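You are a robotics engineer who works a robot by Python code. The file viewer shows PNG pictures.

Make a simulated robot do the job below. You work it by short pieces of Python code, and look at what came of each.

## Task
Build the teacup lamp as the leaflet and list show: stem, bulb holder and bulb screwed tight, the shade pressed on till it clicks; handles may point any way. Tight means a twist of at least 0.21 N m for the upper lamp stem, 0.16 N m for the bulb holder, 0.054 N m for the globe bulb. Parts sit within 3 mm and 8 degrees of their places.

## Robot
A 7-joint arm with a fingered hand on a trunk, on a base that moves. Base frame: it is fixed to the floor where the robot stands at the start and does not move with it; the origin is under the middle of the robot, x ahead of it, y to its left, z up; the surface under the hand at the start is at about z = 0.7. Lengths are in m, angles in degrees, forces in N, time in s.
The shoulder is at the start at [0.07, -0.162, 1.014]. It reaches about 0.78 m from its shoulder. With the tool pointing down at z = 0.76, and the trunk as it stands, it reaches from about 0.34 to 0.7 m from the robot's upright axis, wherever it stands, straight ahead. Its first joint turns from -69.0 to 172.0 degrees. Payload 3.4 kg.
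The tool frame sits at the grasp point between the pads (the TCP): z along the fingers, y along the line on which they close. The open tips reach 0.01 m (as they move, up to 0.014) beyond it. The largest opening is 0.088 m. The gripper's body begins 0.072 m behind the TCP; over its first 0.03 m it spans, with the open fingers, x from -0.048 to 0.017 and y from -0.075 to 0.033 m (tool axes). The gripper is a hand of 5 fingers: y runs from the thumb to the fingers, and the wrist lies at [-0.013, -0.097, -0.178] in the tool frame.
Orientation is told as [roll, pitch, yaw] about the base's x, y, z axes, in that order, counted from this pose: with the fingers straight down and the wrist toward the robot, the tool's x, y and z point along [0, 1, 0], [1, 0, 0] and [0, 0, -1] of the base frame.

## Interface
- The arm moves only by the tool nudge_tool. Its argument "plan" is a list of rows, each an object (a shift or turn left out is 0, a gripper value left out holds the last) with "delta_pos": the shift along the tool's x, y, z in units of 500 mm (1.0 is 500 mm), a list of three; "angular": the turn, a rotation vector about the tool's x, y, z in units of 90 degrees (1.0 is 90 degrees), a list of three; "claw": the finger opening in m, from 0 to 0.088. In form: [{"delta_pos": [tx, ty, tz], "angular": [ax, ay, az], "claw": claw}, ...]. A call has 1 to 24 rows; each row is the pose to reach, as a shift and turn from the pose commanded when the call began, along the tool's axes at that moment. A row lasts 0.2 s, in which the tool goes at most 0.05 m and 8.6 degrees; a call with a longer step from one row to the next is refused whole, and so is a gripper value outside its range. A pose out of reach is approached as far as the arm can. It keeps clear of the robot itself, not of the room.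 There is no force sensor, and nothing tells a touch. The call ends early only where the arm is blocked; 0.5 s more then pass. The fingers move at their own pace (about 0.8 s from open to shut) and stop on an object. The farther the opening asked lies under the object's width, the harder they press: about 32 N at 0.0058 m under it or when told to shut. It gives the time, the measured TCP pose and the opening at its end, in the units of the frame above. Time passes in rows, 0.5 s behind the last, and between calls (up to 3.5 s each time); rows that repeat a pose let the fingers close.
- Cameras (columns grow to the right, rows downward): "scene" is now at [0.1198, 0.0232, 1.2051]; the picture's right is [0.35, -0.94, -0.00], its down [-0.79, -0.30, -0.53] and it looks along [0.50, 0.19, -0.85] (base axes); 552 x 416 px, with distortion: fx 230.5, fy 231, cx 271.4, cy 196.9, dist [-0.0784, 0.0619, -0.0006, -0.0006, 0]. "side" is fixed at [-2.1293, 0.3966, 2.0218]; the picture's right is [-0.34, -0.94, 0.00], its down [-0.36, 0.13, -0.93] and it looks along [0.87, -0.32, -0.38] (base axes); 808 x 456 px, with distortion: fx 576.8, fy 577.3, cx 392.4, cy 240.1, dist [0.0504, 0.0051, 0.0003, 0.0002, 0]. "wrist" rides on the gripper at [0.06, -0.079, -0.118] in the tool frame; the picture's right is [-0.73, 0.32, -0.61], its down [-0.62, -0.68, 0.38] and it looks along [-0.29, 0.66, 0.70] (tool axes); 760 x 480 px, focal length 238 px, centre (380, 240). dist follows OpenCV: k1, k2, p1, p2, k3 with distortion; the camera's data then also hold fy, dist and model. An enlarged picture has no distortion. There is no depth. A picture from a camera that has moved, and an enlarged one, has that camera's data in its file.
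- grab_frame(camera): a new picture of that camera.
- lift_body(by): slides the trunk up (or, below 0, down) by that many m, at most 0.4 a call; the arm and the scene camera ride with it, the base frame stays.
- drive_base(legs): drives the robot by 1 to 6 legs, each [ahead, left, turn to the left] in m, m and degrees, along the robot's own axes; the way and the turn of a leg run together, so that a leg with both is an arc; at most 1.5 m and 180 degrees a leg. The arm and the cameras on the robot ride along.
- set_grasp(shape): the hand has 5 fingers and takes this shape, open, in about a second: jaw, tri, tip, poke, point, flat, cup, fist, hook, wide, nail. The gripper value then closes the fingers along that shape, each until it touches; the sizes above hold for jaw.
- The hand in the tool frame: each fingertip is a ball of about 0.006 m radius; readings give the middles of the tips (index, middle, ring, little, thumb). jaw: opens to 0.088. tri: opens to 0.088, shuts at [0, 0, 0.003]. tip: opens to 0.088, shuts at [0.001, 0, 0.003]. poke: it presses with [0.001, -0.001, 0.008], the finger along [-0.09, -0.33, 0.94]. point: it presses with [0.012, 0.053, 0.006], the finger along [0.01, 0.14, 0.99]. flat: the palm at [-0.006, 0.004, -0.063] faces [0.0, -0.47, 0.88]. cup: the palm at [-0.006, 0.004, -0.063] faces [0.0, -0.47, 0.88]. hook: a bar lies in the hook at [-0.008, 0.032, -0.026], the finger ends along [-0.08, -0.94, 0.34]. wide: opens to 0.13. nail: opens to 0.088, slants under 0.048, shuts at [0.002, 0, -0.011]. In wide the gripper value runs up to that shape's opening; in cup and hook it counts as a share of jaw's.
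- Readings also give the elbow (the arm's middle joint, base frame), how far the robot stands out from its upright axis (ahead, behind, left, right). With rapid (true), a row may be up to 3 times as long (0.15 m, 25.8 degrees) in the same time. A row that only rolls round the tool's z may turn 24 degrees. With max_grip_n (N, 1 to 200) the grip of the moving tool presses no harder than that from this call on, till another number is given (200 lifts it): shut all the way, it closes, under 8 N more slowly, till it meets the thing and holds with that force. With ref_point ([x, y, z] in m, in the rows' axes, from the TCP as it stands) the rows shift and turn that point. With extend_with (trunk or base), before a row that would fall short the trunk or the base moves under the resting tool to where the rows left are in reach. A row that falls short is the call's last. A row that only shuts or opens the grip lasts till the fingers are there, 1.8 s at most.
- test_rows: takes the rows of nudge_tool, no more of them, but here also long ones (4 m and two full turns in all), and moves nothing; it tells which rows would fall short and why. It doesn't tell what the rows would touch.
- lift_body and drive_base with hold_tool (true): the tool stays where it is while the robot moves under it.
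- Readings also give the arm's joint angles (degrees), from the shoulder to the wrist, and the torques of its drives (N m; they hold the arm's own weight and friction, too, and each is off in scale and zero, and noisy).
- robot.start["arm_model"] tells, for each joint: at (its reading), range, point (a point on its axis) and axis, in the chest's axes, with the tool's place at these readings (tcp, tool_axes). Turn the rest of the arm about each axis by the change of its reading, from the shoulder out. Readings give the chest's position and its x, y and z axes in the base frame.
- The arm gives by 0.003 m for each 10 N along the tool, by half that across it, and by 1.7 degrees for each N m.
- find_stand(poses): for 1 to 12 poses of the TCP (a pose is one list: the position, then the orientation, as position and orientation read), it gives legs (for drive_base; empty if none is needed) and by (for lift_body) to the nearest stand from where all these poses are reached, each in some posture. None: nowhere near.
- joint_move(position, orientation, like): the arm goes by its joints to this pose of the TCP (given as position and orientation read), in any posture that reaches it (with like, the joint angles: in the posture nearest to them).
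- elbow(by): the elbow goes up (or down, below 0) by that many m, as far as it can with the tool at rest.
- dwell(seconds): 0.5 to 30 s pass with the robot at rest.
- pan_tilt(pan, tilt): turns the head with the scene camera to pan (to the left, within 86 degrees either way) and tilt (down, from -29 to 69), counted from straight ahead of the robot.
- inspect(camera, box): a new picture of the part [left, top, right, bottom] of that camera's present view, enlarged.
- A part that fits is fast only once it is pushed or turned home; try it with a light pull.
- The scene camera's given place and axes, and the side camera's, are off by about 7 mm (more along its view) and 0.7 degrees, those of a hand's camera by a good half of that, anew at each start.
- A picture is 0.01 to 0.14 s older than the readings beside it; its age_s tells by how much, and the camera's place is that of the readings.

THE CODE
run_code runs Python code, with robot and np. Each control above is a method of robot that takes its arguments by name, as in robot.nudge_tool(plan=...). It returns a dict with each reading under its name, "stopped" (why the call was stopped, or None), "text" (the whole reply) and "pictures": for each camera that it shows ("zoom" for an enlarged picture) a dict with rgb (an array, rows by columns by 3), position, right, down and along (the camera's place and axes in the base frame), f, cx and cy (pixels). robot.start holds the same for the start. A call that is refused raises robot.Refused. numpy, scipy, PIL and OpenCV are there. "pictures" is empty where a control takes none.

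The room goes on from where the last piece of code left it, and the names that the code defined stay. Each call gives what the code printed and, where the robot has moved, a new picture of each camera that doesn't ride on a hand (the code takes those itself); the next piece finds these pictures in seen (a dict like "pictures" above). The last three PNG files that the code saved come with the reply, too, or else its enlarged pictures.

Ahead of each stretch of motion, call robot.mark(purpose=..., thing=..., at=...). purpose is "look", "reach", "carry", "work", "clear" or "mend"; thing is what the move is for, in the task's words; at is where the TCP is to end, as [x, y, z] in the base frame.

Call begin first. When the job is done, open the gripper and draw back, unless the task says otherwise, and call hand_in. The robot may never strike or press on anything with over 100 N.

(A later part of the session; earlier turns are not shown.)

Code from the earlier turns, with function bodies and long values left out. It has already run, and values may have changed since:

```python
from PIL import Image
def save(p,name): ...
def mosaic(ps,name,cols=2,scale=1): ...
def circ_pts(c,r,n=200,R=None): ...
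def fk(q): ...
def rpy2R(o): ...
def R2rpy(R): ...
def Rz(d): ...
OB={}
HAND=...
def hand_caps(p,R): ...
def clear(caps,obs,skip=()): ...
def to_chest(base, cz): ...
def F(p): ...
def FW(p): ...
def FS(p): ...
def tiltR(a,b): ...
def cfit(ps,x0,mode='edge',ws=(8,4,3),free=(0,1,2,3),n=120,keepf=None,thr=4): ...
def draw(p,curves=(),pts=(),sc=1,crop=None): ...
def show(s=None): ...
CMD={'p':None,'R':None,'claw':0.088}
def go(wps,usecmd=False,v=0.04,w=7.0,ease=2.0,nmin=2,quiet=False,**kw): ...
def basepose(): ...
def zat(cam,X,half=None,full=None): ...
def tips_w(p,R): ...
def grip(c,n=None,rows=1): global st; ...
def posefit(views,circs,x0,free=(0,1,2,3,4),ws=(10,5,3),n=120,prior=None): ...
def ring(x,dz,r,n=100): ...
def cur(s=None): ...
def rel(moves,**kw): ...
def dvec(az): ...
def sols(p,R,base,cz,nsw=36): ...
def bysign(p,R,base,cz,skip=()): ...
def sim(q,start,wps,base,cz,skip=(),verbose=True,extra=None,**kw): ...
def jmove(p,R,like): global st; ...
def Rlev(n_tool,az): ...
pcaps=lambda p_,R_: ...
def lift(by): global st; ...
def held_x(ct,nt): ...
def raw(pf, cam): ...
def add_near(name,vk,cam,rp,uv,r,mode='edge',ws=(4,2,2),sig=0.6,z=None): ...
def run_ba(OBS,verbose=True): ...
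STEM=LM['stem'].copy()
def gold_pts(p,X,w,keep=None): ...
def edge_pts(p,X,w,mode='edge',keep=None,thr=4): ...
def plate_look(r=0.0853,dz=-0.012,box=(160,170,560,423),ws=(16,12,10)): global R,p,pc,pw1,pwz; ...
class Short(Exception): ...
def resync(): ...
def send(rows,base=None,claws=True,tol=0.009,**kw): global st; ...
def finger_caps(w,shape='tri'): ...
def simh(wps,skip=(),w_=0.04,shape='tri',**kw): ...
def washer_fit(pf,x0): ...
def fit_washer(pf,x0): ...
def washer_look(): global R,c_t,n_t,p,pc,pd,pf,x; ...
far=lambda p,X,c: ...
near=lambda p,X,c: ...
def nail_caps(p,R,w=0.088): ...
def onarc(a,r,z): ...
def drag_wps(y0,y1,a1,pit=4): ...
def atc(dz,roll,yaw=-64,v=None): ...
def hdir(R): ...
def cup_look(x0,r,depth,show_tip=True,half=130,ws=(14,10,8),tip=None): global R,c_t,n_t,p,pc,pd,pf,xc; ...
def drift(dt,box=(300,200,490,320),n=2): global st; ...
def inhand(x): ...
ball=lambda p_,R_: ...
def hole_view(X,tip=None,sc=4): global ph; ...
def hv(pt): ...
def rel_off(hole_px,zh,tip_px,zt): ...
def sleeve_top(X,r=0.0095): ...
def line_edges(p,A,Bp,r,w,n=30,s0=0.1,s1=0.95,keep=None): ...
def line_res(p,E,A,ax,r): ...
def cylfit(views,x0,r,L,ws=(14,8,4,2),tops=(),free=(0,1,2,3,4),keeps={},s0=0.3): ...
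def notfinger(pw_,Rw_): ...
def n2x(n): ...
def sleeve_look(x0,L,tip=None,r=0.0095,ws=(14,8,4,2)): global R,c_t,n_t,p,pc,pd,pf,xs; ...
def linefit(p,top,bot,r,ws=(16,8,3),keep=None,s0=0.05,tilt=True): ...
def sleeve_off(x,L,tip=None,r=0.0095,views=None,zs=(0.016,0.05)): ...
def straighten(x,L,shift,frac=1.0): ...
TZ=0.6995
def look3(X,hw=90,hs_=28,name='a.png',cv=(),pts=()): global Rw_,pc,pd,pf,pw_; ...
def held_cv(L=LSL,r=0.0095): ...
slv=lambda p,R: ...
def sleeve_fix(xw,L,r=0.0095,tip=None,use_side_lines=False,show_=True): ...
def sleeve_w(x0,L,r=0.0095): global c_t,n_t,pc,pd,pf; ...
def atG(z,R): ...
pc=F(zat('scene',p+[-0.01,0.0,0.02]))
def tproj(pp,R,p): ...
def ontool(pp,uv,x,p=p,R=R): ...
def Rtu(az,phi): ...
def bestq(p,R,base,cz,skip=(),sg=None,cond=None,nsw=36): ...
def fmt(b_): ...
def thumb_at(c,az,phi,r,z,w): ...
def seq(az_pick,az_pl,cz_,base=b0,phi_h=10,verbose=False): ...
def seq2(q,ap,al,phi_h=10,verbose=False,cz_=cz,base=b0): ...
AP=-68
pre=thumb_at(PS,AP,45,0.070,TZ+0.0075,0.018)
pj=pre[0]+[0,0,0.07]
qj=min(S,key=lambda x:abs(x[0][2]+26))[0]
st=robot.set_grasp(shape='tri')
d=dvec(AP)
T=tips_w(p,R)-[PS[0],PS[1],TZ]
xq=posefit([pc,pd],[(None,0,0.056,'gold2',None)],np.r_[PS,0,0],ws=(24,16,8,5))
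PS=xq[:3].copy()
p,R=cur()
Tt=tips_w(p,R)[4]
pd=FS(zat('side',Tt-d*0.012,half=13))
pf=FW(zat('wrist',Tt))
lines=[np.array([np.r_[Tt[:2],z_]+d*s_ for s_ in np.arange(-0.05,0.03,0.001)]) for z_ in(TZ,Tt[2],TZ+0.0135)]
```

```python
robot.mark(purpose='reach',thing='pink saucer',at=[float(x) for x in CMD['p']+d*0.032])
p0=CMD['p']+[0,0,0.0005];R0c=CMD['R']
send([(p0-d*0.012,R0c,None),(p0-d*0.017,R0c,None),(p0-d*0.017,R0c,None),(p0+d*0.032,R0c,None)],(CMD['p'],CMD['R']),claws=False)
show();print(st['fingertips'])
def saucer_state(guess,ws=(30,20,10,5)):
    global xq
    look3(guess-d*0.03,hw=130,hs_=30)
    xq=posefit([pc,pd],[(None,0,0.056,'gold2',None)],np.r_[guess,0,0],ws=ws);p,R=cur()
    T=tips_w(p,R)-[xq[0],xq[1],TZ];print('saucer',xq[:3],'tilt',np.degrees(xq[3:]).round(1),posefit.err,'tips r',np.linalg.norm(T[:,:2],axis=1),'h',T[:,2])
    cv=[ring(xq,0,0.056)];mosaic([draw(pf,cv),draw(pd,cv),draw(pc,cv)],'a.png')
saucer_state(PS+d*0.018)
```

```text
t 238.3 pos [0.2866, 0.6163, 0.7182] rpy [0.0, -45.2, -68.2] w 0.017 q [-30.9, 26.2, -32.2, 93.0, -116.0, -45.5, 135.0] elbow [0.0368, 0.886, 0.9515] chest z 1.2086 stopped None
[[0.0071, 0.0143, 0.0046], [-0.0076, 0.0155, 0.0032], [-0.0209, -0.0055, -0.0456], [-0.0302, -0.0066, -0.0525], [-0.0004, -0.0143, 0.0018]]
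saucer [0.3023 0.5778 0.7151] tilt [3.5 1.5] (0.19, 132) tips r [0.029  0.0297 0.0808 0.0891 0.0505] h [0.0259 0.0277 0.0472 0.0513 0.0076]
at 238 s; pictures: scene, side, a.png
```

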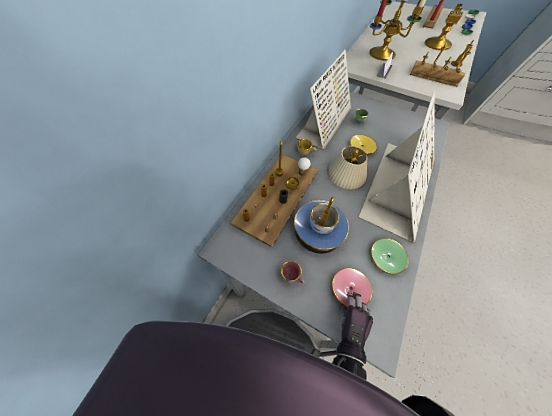

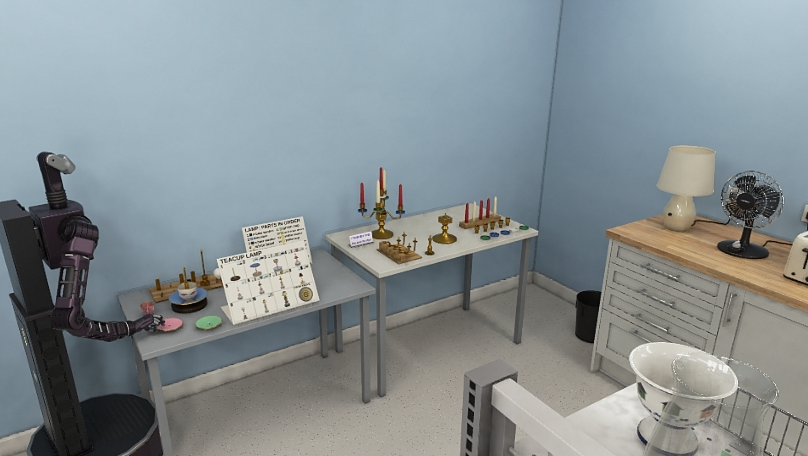

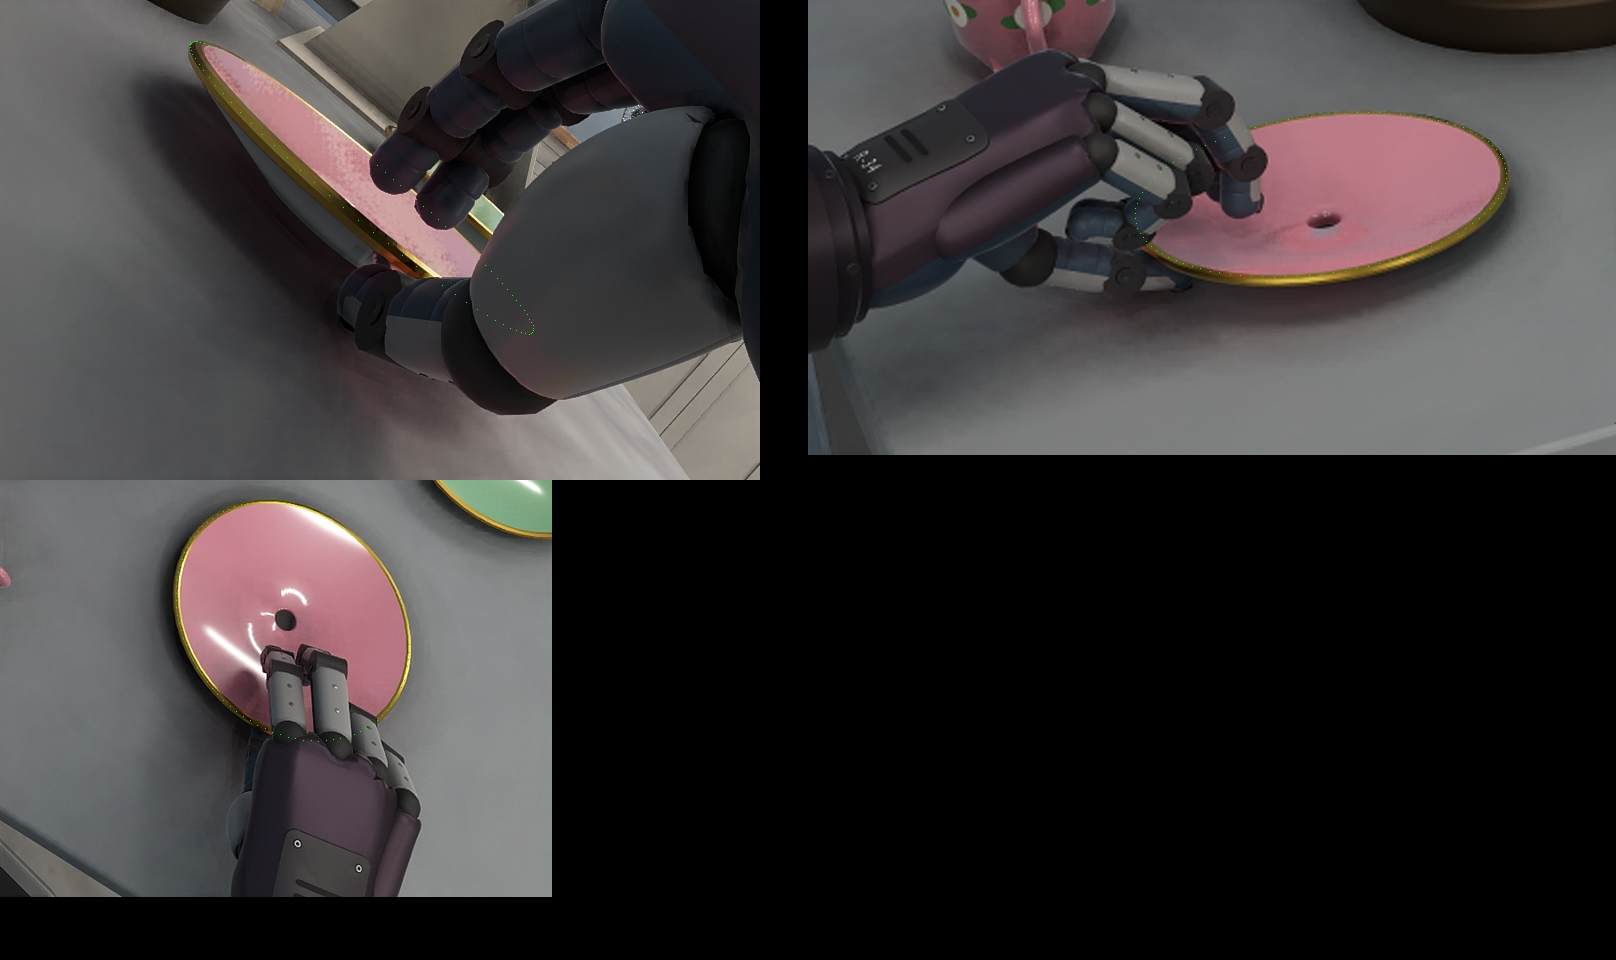

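```python
grip(0.0,13)
pin0=CMD['p']+CMD['R']@[0,0,0.003]
def at3(pin,R): return (pin-R@[0,0,0.003],R)
ww=[at3(pin0+[0,0,0.008],Rtu(AP,30)),at3(pin0+[0,0,0.02]+d*0.004,Rtu(AP,18)),at3(pin0+[0,0,0.04]+d*0.012,Rtu(AP,12))]
r=simh(ww,w_=0.005,skip=('psaucer',),w=6)
robot.mark(purpose='carry',thing='pink saucer',at=[float(x) for x in STEM-dvec(-48)*0.043-[0,0,0.066]])
go(ww,usecmd=True,w=6);print(st['fingertips'])
p,R=cur();saucer_state(p+d*0.046+[0,0,0.002])
```

```text
grip w 0.0 tips [[0.0065, 0.0007, 0.003], [-0.0069, 0.0036, 0.0022], [-0.0215, -0.0061, -0.0501], [-0.0311, -0.0061, -0.0561], [-0.0004, -0.0108, 0.002]] stopped None
q [ -21   16  -29   64 -149  -81  163] margin 0 err 0.000 |q6|min 46 dq 7 ez 0.92 arm 0.027 table hand -0.003 table rows 8
t 241.9 pos [0.2917, 0.6054, 0.756] rpy [0.0, -77.7, -67.9] w 0.0007 q [-21.4, 16.2, -29.4, 65.3, -148.3, -80.3, 161.4] elbow [0.099, 0.8673, 0.9194] chest z 1.2096 stopped None
  rows 8 err mm [0.1 0.8 0.4] deg [0.25 0.09 0.11]
[[0.0065, 0.0007, 0.003], [-0.0095, 0.0029, 0.0032], [-0.0207, -0.0043, -0.0544], [-0.0304, -0.0041, -0.0585], [-0.0004, -0.009, 0.0018]]
saucer [0.3071 0.5635 0.7549] tilt [-0.9  5.6] (0.18, 130) tips r [0.0426 0.0422 0.1011 0.1072 0.0452] h [0.0566 0.0587 0.0639 0.065  0.0474]
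at 242 s; pictures: scene, side, a.png
```

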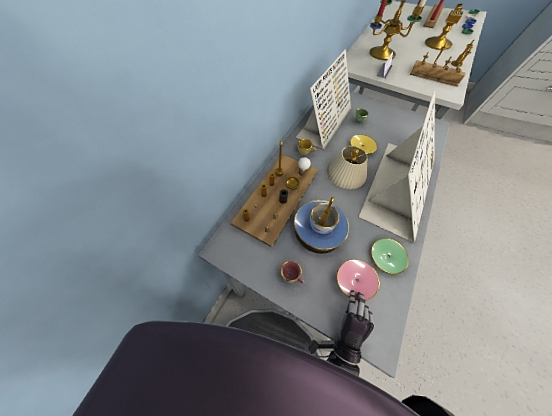

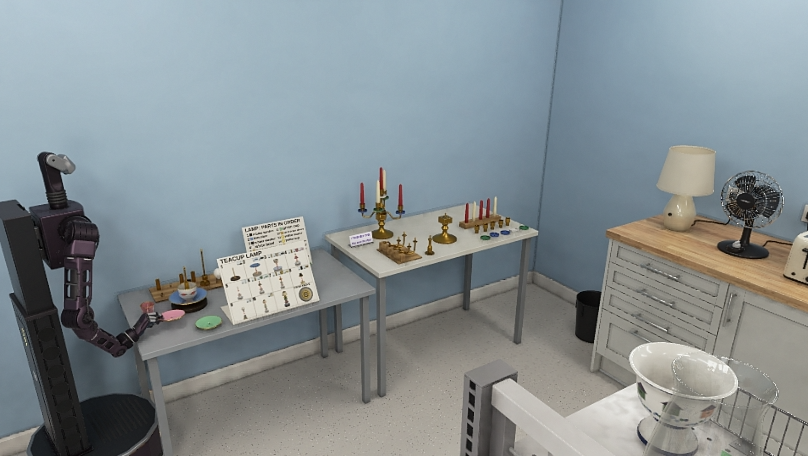

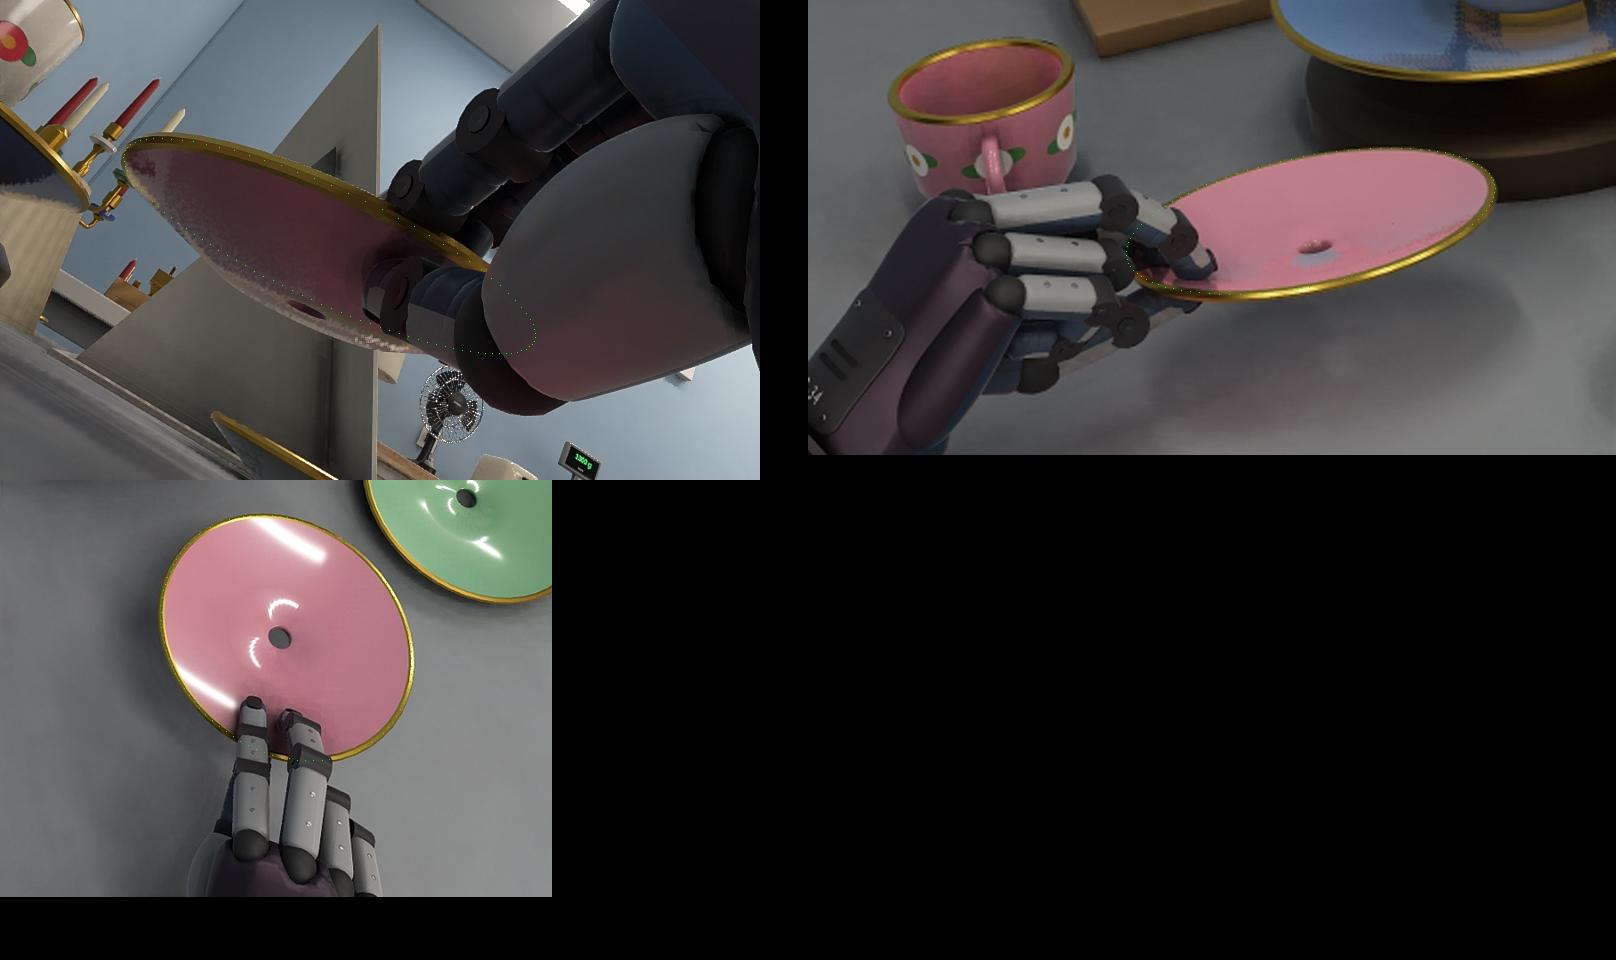

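```python
c_t,n_t=inhand(xq);print(c_t,n_t)
HDZ=-0.0091   # hole top under the rim's middle
HB=-0.014     # foot under the rim's middle
def Rlv(n_tool,az):
    n=np.array(n_tool,float);n/=np.linalg.norm(n);z=np.array([0,0,1.])-n*n[2];z/=np.linalg.norm(z)
    return Rz(az)@np.array([z,np.cross(n,z),n])
def sauc(p,R):
    c=p+R@c_t;n=R@n_t;a=np.cross(n,[1,0,0]);a/=np.linalg.norm(a);b_=np.cross(n,a)
    P=[c+0.056*(a*np.cos(t)+b_*np.sin(t)) for t in np.linspace(0,2*np.pi,13)]
    return finger_caps(0.005)(p,R)+[(P[i],P[i+1],0.002) for i in range(12)]
for al in(-55,-50,-45):
    Rl=Rlv(n_t,al);print(al,R2rpy(Rl),'phi',np.degrees(np.arcsin(-Rl[2,2])))
    pT=STEM+[0,0,0.008-HB]-Rl@c_t
    p0=CMD['p']
    ww=[(p0+[0.003,-0.006,0.085],Rlv(n_t,-64)),(pT-dvec(al)*0.075+[0,0,0.008],Rl),(pT,Rl)]
    r=sim(st['joint angles'],(CMD['p'],CMD['R']),ww,*basepose(),skip=('psaucer',),extra=sauc)
    pe=np.array([STEM[0],STEM[1],0.822-HB+0.002])-Rl@c_t
    r2=sim(r['q'],r['end'],[(pe,Rl)],*basepose(),skip=('psaucer',),extra=finger_caps(0.005))
    print(clear(hand_caps(pe,Rl),OB,('psaucer',)),(pe+Rl@np.array(HAND[0][0])))
```

```text
[-0.0009  0.0084  0.0443] [ 0.097   0.9772 -0.189 ]
-55 [ 27.1713 -77.7315 -82.7127] phi 10.897001168039028
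q [  -9   17  -36  103 -131  -42  139] margin 1 err 0.000 |q6|min 42 dq 11 ez 0.91 arm 0.026 table hand 0.001 table rows 10
q [  -4   15  -43   79 -137  -58  152] margin 20 err 0.000 |q6|min 42 dq 8 ez 0.91 arm 0.026 pcuph hand 0.010 pcup rows 5
(np.float64(0.010104333540642989), 'pcup', 2) [0.3449 0.6851 0.7761]
-50 [ 27.1713 -77.7315 -77.7127] phi 10.897001168039028
q [  -8   21  -38  103 -131  -41  145] margin 1 err 0.000 |q6|min 41 dq 11 ez 0.92 arm 0.026 table hand 0.001 table rows 10
q [  -2   19  -45   79 -138  -57  157] margin 15 err 0.000 |q6|min 41 dq 8 ez 0.91 arm 0.028 table hand 0.015 pcup rows 5
(np.float64(0.014709726717476529), 'pcup', 2) [0.3285 0.6724 0.7761]
-45 [ 27.1713 -77.7315 -72.7127] phi 10.897001168039028
q [  -6   26  -39  103 -132  -40  151] margin 1 err 0.000 |q6|min 40 dq 11 ez 0.92 arm 0.026 table hand 0.001 table rows 10
q [   0   22  -47   79 -139  -56  162] margin 10 err 0.000 |q6|min 40 dq 8 ez 0.92 arm 0.029 table hand 0.017 pcuph rows 5
(np.float64(0.01703843113705711), 'pcuph', 2) [0.3133 0.6583 0.7761]
at 242 s; pictures: none, as the robot has not moved
```

```python
AL=-50;Rl=Rlv(n_t,AL);pT=STEM+[0,0,0.008-HB]-Rl@c_t;p0=CMD['p']
ww=[(p0+[0.0,0.002,0.085],Rlv(n_t,-64)),(pT-dvec(AL)*0.08+[0,0,0.008],Rl),(pT,Rl)]
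r=sim(st['joint angles'],(CMD['p'],CMD['R']),ww,*basepose(),skip=('psaucer',),extra=sauc,v=0.03)
go(ww,usecmd=True,v=0.03);print(st['fingertips'])
def saucer_look(tip=None,r=0.056,ws=(16,10,6,4)):
    global pf,pd,pc,xq,c_t,n_t
    T=STEM if tip is None else tip;x0=held_x(c_t,n_t)
    pc=F(zat('scene',x0[:3]));pd=FS(zat('side',x0[:3],half=28));zw=zat('wrist',x0[:3]+[0,0,HB-0.004]);pf=FW(zw)
    nf=notfinger(*cur());kf=lambda p_,X,c:nf(p_,X)
    xq=posefit([pc,pd],[(None,0,r,'gold2',kf)],x0,ws=ws);n=tiltR(*xq[3:])[:,2]
    print('c',xq[:3],'tilt',np.degrees(xq[3:]).round(1),posefit.err,'foot-tip',((xq[:3]+n*HB-T)*1e3).round(1))
    c_t,n_t=inhand(xq);print('c_t',c_t,'n_t',n_t,np.array(st['fingertips'])[[0,1,4]].tolist())
    cv=[ring(xq,0,r),ring(xq,HDZ,0.0052,24),ring(xq,HB,0.0052,24),circ_pts(T-[0,0,0.0012],0.004,20)]
    mosaic([draw(pf,cv[2:],pts=[T]),draw(pd,cv[:2],pts=[T]),draw(pc,cv[:2],pts=[T]),draw(pc,cv[1:2],pts=[T],sc=6,crop=(xq[:3]+n*HDZ,208))],'a.png')
    return xq[:3]+n*HB-T
o=saucer_look()
```

```text
q [  -8   21  -37  103 -132  -40  145] margin 1 err 0.000 |q6|min 40 dq 10 ez 0.92 arm 0.027 table hand 0.001 table rows 13
t 245.0 pos [0.4555, 0.5274, 0.924] rpy [27.6, -77.7, -78.1] w 0.0008 q [-8.2, 20.0, -36.8, 103.4, -132.6, -39.5, 144.9] elbow [0.1053, 0.8, 0.9146] chest z 1.2084 stopped None
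  rows 13 err mm [0.2 0.6 0.7] deg [ 0.05 -0.14  0.08]
[[0.0065, 0.0007, 0.003], [-0.0084, 0.0018, 0.0021], [-0.0207, -0.0043, -0.0544], [-0.0304, -0.0041, -0.0585], [0.0006, -0.0106, 0.0023]]
c [0.4822 0.4897 0.9206] tilt [ 3.1 -0.2] (0.28, 86) foot-tip [-0.3 -0.4  6.4]
c_t [-0.0027  0.0065  0.0457] n_t [ 0.0617  0.9869 -0.1493] [[0.0065, 0.0007, 0.003], [-0.0084, 0.0018, 0.0021], [0.0006, -0.0106, 0.0023]]
at 245 s; pictures: scene, side, a.png
```

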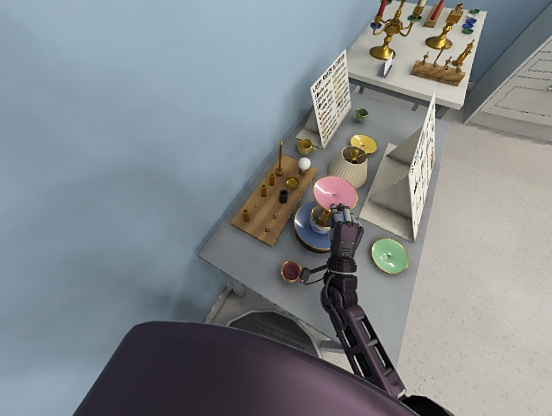

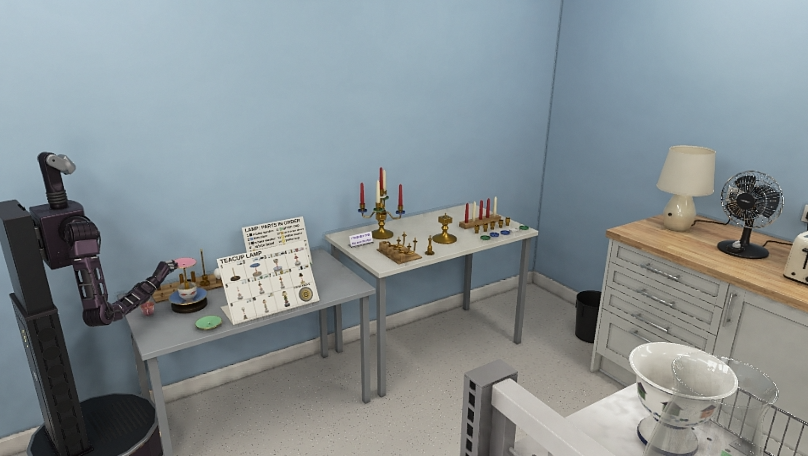

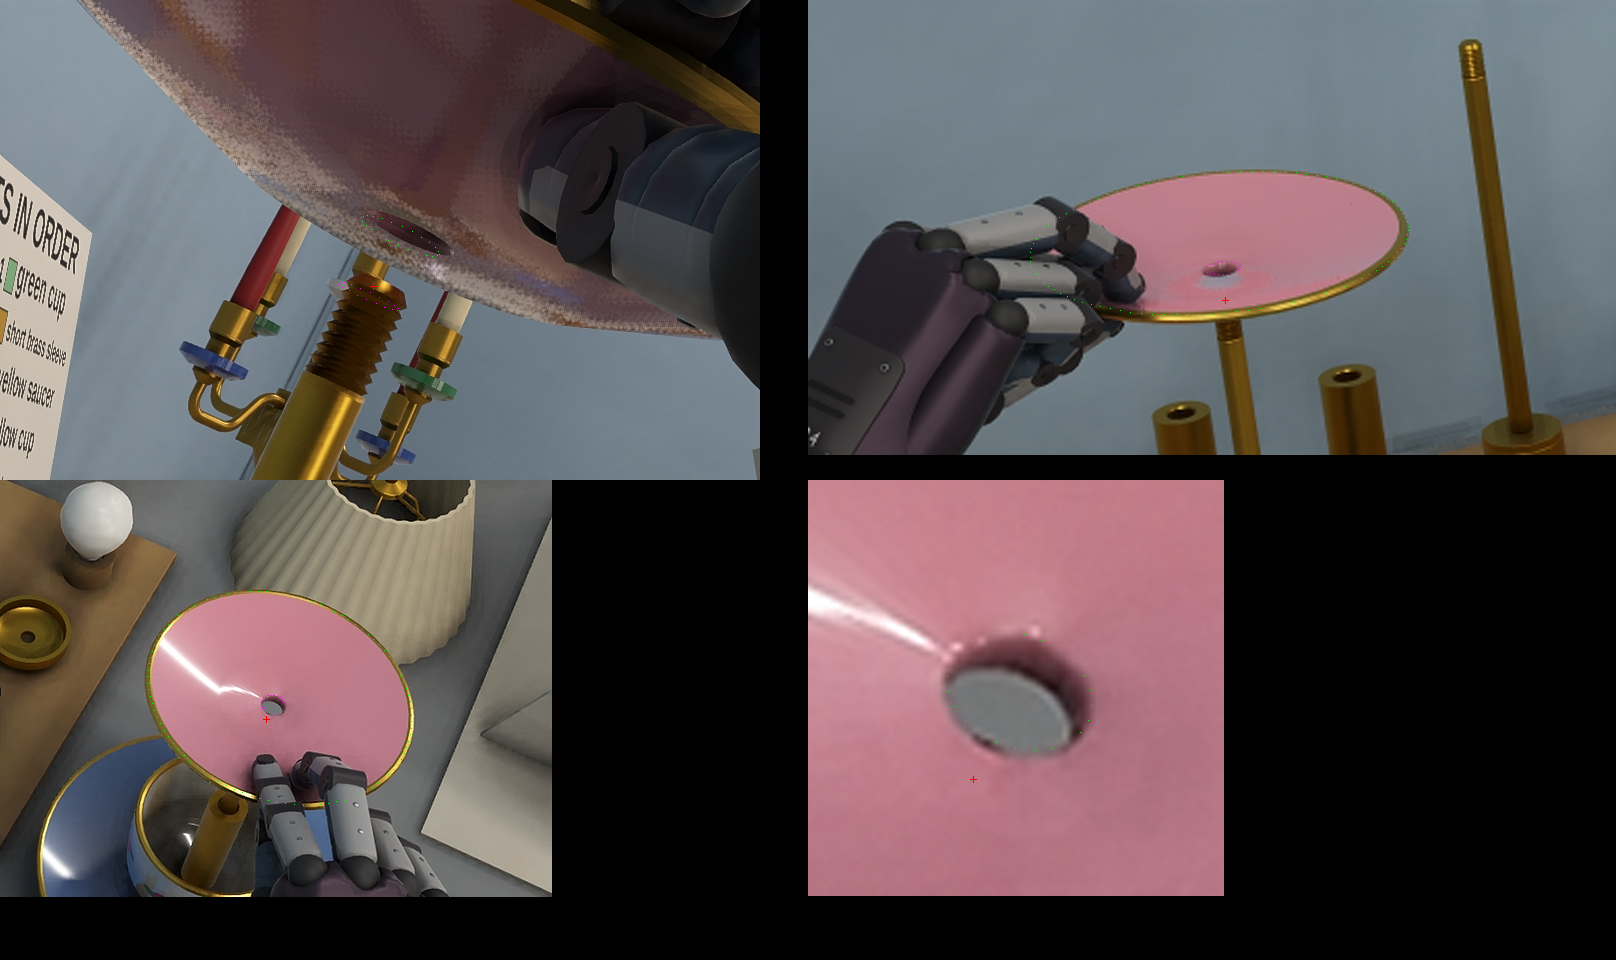

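```python
rel([[0.0002,0.0004,-0.004],[0.0002,0.0004,-0.019]],v=0.006)
o=saucer_look()
```

```text
t 246.6 pos [0.4551, 0.5269, 0.9037] rpy [27.5, -77.6, -77.9] w 0.0007 q [-6.9, 20.2, -38.9, 98.7, -133.9, -43.5, 147.3] elbow [0.1071, 0.7954, 0.91] chest z 1.2084 stopped None
  rows 6 err mm [-0.2  0.2  0.7] deg [ 0.1  -0.1   0.13]
c [0.4822 0.4895 0.9015] tilt [ 3.7 -0.3] (0.23, 95) foot-tip [ -0.3  -0.4 -12.7]
c_t [-0.0026  0.0064  0.046 ] n_t [ 0.0548  0.9881 -0.1438] [[0.0065, 0.0007, 0.003], [-0.0084, 0.0018, 0.0021], [0.0006, -0.0106, 0.0023]]
at 247 s; pictures: scene, side, a.png
```

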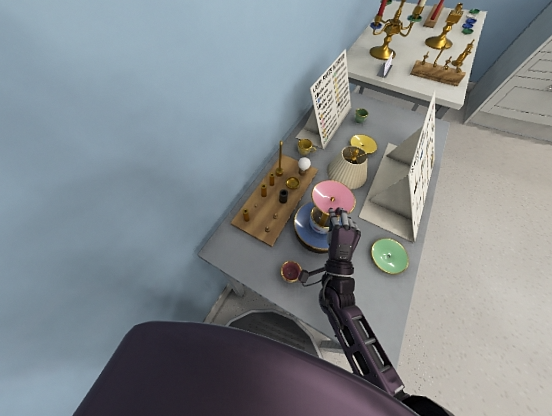

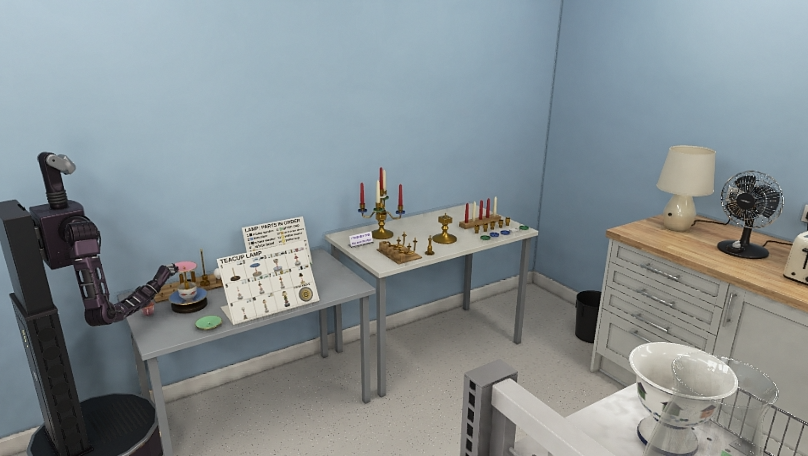

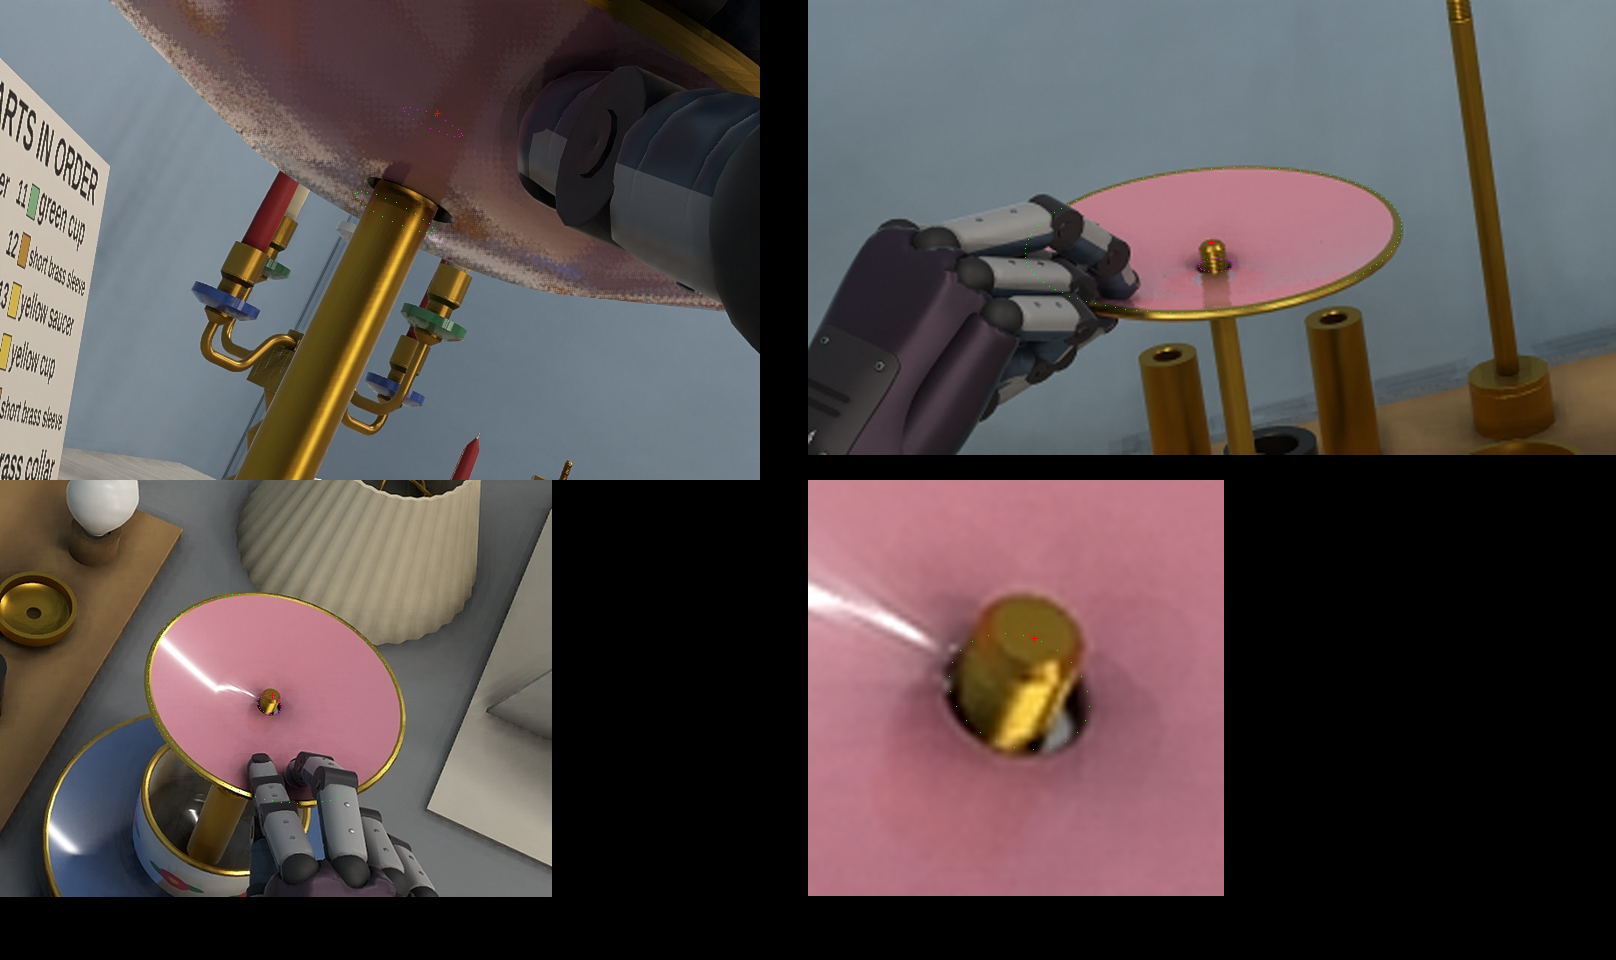

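```python
X=np.array([STEM[0],STEM[1],0.82]);pf=FW(zat('wrist',X));pd=FS(zat('side',X,half=20))
for p_ in(pf,pd):
    x=cfit([p_],list(X)+[0.0095],'edge',(24,12,5,2) if p_ is pf else (16,8,3),free=(0,1,2),keepf=lambda p_,Xs,x:np.abs(np.cross((x[:3]-p_['position'])/np.linalg.norm(x[:3]-p_['position']),Xs-x[:3])[:,2])>0.0045);print(x,cfit.err)
mosaic([draw(p_,[circ_pts(X,0.0095,40)]) for p_ in(pf,pd)],'a.png')
```

```text
[0.4811 0.4919 0.8208 0.0095 0.     0.    ] (0.46706477814082725, 31)
[0.4576 0.4904 0.8334 0.0095 0.     0.    ] (0.23436360835127798, 74)
at 247 s; pictures: a.png
```

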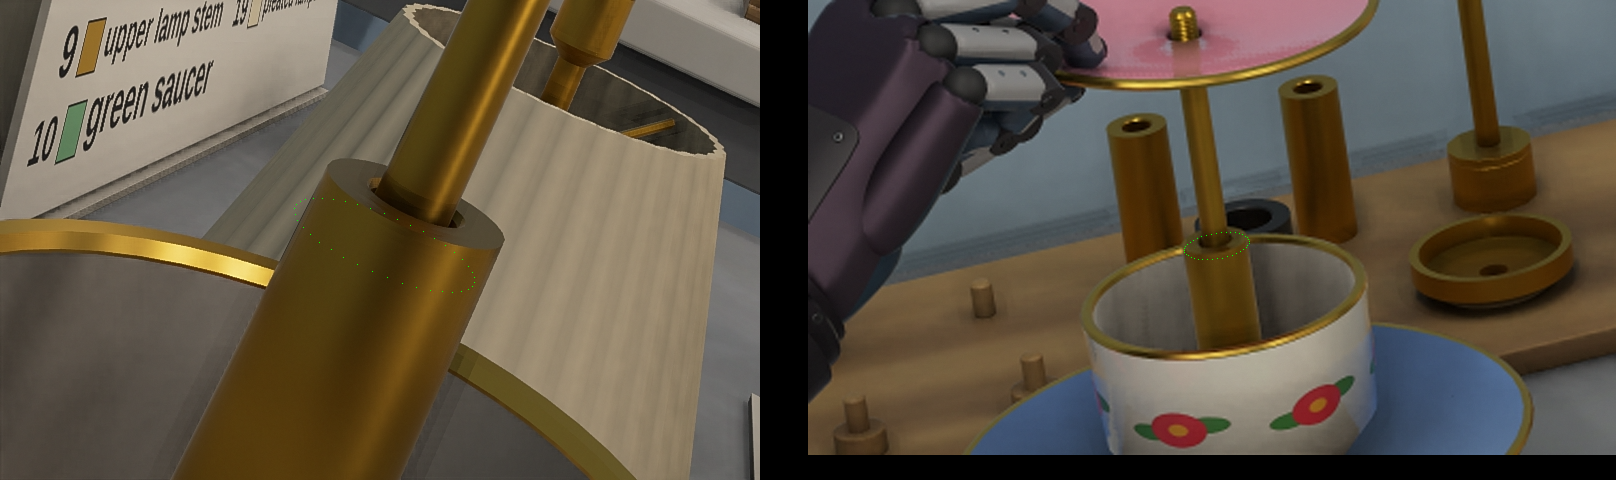

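```python
ww=[(CMD['p']+[0,0.0002,-0.0635],CMD['R'])]
r=simh(ww,w_=0.005,skip=('psaucer',),v=0.012)
if r['hand'][0]>0.008 and r['arm'][0]>0.015:
    go(ww,usecmd=True,v=0.012);o=saucer_look()
```

```text
q [  -3   18  -44   80 -139  -56  157] margin 15 err 0.000 |q6|min 44 dq 3 ez 0.91 arm 0.030 table hand 0.016 pcup rows 8
t 248.7 pos [0.4557, 0.5265, 0.8417] rpy [27.4, -77.7, -77.8] w 0.0007 q [0.2, 20.1, -49.3, 80.2, -132.9, -58.5, 153.0] elbow [0.1243, 0.7654, 0.9114] chest z 1.2088 stopped None
  rows 8 err mm [ 0.9 -0.5  1.2] deg [ 0.05 -0.06  0.13]
c [0.4825 0.489  0.8381] tilt [3.6 0. ] (0.17, 107) foot-tip [  0.   -0.9 -76.1]
c_t [-0.0033  0.006   0.0455] n_t [ 0.0589  0.9882 -0.1413] [[0.0065, 0.0007, 0.003], [-0.0084, 0.0018, 0.0021], [-0.0007, -0.0104, 0.0022]]
at 249 s; pictures: scene, side, a.png
```

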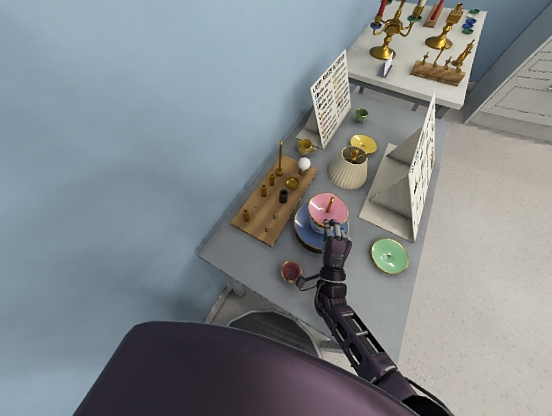

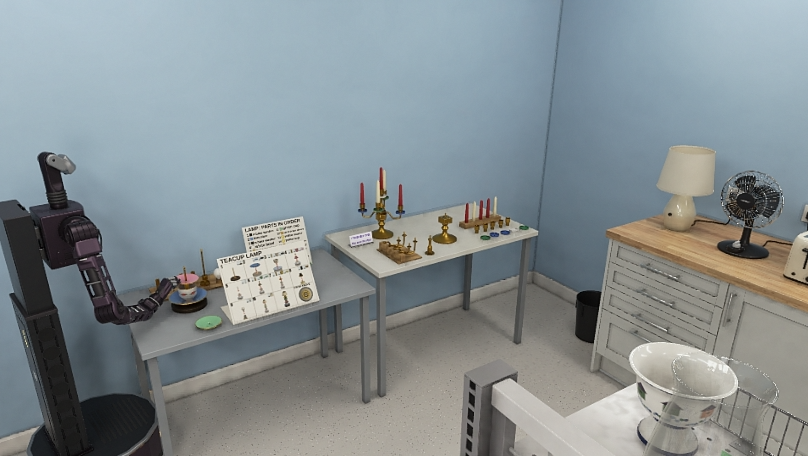

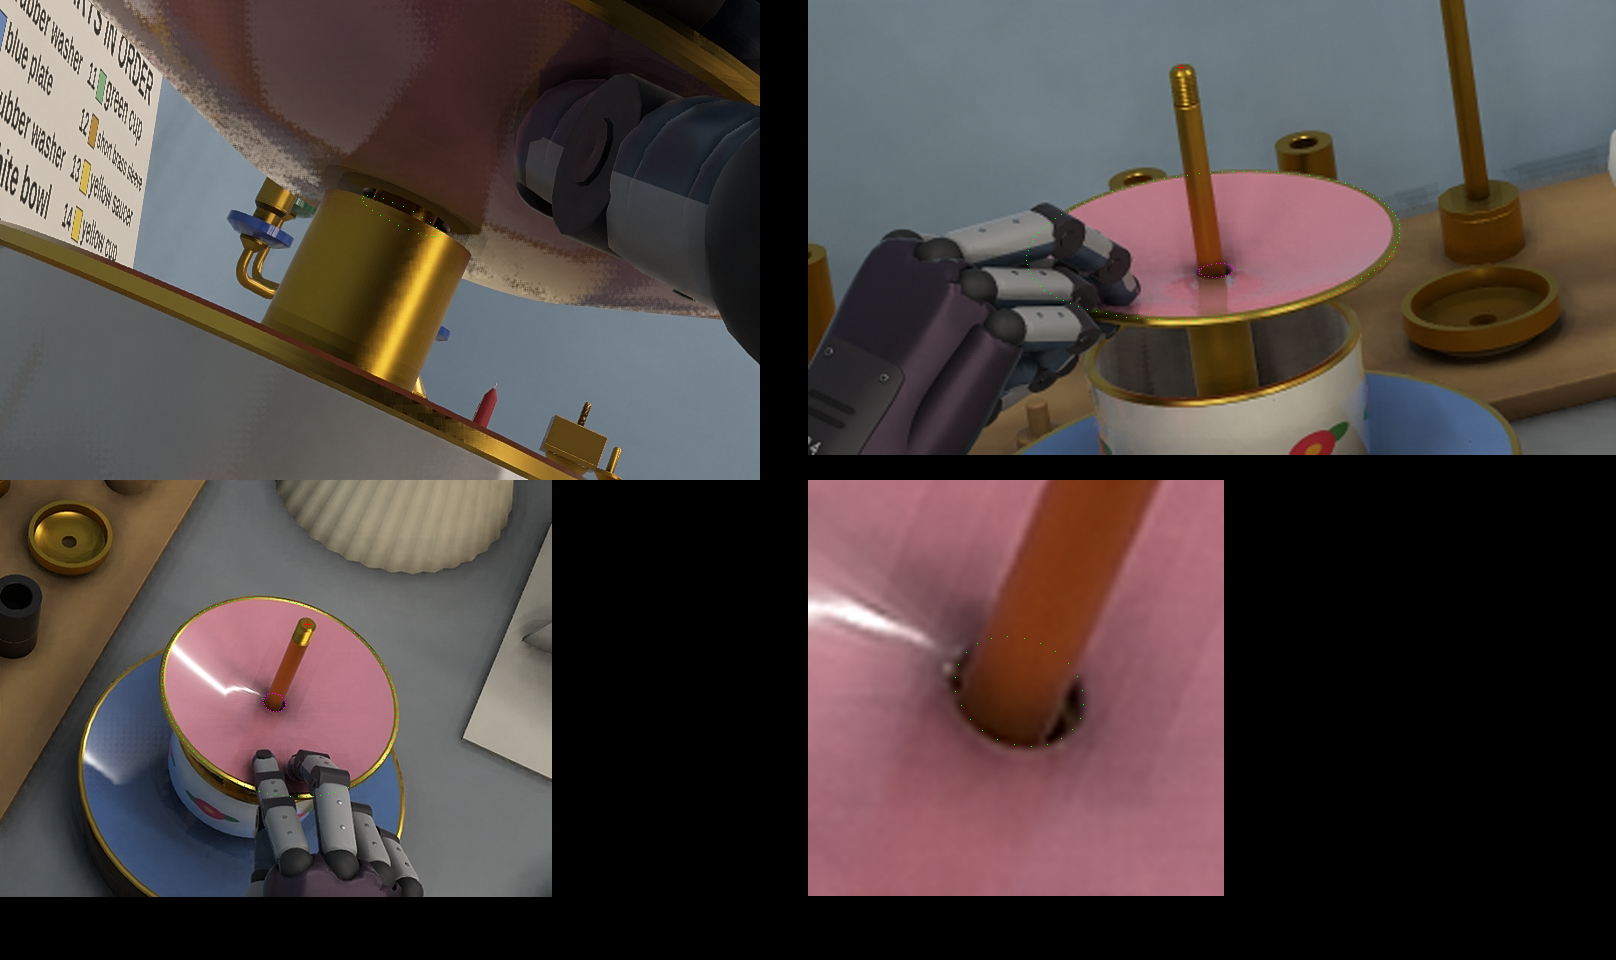

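```python
PC=np.array([0.4587,0.6684,0.7475])
pc=F(zat('scene',PC));x=cfit([pc],list(PC)+[0.0273],'gold2',(10,6,4),free=(0,1));print(x,cfit.err)
save({'rgb':draw(pc,[circ_pts(PC,0.0273,50)],sc=2,crop=(PC,200))},'a.png')
OB.pop('psaucer',None)
OB['psau']=np.vstack([circ_pts(np.array([STEM[0],STEM[1],0.8375]),0.0575,60),circ_pts(np.array([STEM[0],STEM[1],0.832]),0.04,40),circ_pts(np.array([STEM[0],STEM[1],0.828]),0.022,20)])
dl=dvec(AL);p0=CMD['p']+[0,0,-0.004];R0c=CMD['R']
for roll,yaw in((15,-60),(15,-75),(20,-70),(10,-60)):
    Rc_=rpy2R([roll,0,yaw]);pg=PC+[0,0,-0.012]+hdir(Rc_)*0.001
    ww=[(p0,R0c),(p0-dl*0.035,R0c),(p0-dl*0.07+[0.005,0.01,0.025],Rtu(-55,35)),(pg+[-0.01,-0.01,0.10],rpy2R([roll,-15,yaw])),(pg+[0,0,0.045],Rc_),(pg,Rc_)]
    print(roll,yaw);r=simh(ww,w_=0.03,skip=('psau','pcup','pcuph'))
    print('  ',clear(finger_caps(0.075)(pg,Rc_),OB),clear(finger_caps(0.055)(pg,Rc_)[6:9],OB))
    pT=STEM+[0,0,0.043]
    r2=sim(r['q'],r['end'],[(pg+[0,-0.02,0.10],Rc_),(pT+[-0.01,0.05,0.01],Rc_),(pT,Rc_),(pT-[0,0,0.08],Rc_)],*basepose(),skip=('pcup','pcuph'))
```

```text
[0.4592 0.6683 0.7475 0.0273 0.     0.    ] (0.1856356858428004, 53)
15 -60
q [-10  19 -44 115  -9 -58  49] margin 11 err 0.000 |q6|min 17 dq 33 ez 0.91 arm 0.029 table hand 0.011 bowl rows 16
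   (np.float64(0.0018647799140847918), 'pcup', 6) (np.float64(0.0018647799140847918), 'pcup', 0)
q [ 36  33 -57 110  27 -68  59] margin 0 err 0.006 |q6|min 58 dq 39 ez 0.91 arm 0.120 lamp hand 0.019 lamp rows 12
15 -75
q [-20   5 -34 114 -23 -58  50] margin 13 err 0.000 |q6|min 14 dq 32 ez 0.91 arm 0.029 table hand 0.011 bowl rows 16
   (np.float64(0.002513648013092216), 'pcup', 6) (np.float64(0.002513648013092216), 'pcup', 0)
q [  8 -23   0 112 -12 -81   5] margin 0 err 0.093 |q6|min 58 dq 22 ez 0.91 arm 0.121 lamp hand 0.020 lamp rows 12
20 -70
q [-15  14 -39 114 -14 -55  55] margin 12 err 0.000 |q6|min 15 dq 31 ez 0.91 arm 0.029 table hand 0.011 bowl rows 16
   (np.float64(0.0005536301478105887), 'pcup', 6) (np.float64(0.0005536301478105887), 'pcup', 0)
q [  9 -23   6 112  -3 -81  -2] margin 0 err 0.096 |q6|min 55 dq 45 ez 0.90 arm 0.122 lamp hand 0.021 lamp rows 12
10 -60
q [-11  14 -43 115 -14 -62  44] margin 11 err 0.000 |q6|min 16 dq 35 ez 0.91 arm 0.029 table hand 0.011 bowl rows 16
   (np.float64(0.004027145122332667), 'pcup', 6) (np.float64(0.004027145122332667), 'pcup', 0)
q [ 11 -23   4 111  -7 -81 -13] margin 0 err 0.122 |q6|min 62 dq 39 ez 0.90 arm 0.120 lamp hand 0.019 lamp rows 12
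at 249 s; pictures: a.png
```

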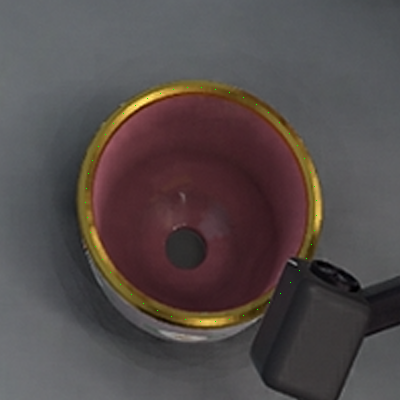

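```python
PC=np.array([0.459,0.6683,0.7475])
b0,cz=basepose()
def jchk(q0,q1,w_=0.03,shape='tri',skip=(),n=13,base=None,cz_=None,extra=None,verbose=True):
    b,c_=basepose();c,Rc=to_chest(base or b,cz_ or c_);out=[]
    for s in np.linspace(0,1,n):
        q=np.array(q0)*(1-s)+np.array(q1)*s;p,R,P,_=fk(np.radians(q));p=c+Rc@p;R=Rc@R;P=c+P@Rc.T
        h=clear(hand_caps(p,R)+(extra(p,R) if extra else finger_caps(w_,shape)(p,R)),OB,skip);a=clear([(P[1],P[3],0.055),(P[3],P[5],0.048)],OB,skip);out.append((h[0],a[0]))
        if verbose: print(round(s,2),p.round(3),R2rpy(R).round(),'hand %.3f %s'%h[:2],'arm %.3f %s'%a[:2])
    return np.min(out,axis=0)
def pickq(p,R,like,base=None,cz_=None,sg=-1):
    b,c_=basepose();S=[x for x in sols(p,R,base or b,cz_ or c_,72) if np.sign(x[0][5])==sg]
    return min(S,key=lambda x:np.abs(x[0]-np.array(like)).sum())[0]
Rcp=rpy2R([15,0,-55]);pg=PC+[0,0,-0.009]+hdir(Rcp)*0.0005
ww=[(p0,R0c),(p0-dl*0.03,R0c),(p0-dl*0.06+[0.0,0.0,0.05],Rtu(-50,18))]
r=simh(ww,w_=0.024,skip=('psau',))
pj=pg+[-0.005,0,0.085]
print(bysign(pj,Rcp,b0,cz));qj=pickq(pj,Rcp,[45,45,-90,120,20,-55,85]);print(qj.round())
jchk(r['q'],qj)
r1=sim(qj,(pj,Rcp),[(pg,Rcp)],b0,cz,skip=('pcup',),extra=finger_caps(0.075))
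pT=STEM+[0,0,0.047]
r2=sim(r1['q'],r1['end'],[(pg+[0,-0.02,0.10],Rcp),(pT+[-0.01,0.05,0.01],Rcp),(pT,Rcp),(pT-[0,0,0.08],Rcp)],*basepose(),skip=('pcup','pcuph'))
```

```text
q [ -14   31  -43  108 -126  -44  136] margin 18 err 0.000 |q6|min 44 dq 11 ez 0.91 arm 0.029 table hand 0.012 bowl rows 5
 | m 6 [-25 -16 -15 133  -1 -75  -7] ez0.93 c0.21 | none
[ 34.  37. -89. 133.   0. -76.  88.]
0.0 [0.416 0.573 0.886] [  0. -72. -50.] hand 0.052 psau arm 0.101 table
0.08 [0.424 0.561 0.9  ] [ 19. -71. -70.] hand 0.049 psau arm 0.115 table
0.17 [0.432 0.552 0.909] [ 32. -67. -83.] hand 0.050 psau arm 0.122 pcuph
0.25 [0.441 0.545 0.912] [ 38. -62. -89.] hand 0.051 psau arm 0.126 pcuph
0.33 [0.451 0.542 0.911] [ 40. -56. -91.] hand 0.044 lamp arm 0.132 pcuph
0.42 [0.46  0.543 0.906] [ 39. -50. -90.] hand 0.034 lamp arm 0.141 pcuph
0.5 [0.47  0.548 0.898] [ 37. -43. -87.] hand 0.030 lamp arm 0.150 pcuph
0.58 [0.478 0.559 0.887] [ 34. -37. -83.] hand 0.035 lamp arm 0.160 pcuph
0.67 [0.484 0.574 0.874] [ 30. -30. -78.] hand 0.035 psau arm 0.170 pcuph
0.75 [0.485 0.593 0.86 ] [ 27. -23. -72.] hand 0.028 psau arm 0.180 pcuph
0.83 [0.481 0.616 0.846] [ 23. -16. -67.] hand 0.037 psau arm 0.190 pcuph
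0.92 [0.471 0.642 0.834] [ 19.  -8. -61.] hand 0.053 psau arm 0.198 psau
1.0 [0.454 0.668 0.823] [ 15.  -0. -55.] hand 0.063 pcup arm 0.206 psau
q [ 29  34 -92 115  -8 -62  91] margin 6 err 0.000 |q6|min 62 dq 6 ez 0.97 arm 0.129 pcuph hand 0.017 pcuph rows 5
q [ 52  39 -76 110  33 -58  67] margin 5 err 0.000 |q6|min 58 dq 8 ez 0.97 arm 0.123 lamp hand 0.023 lamp rows 12
at 249 s; pictures: none, as the robot has not moved
```

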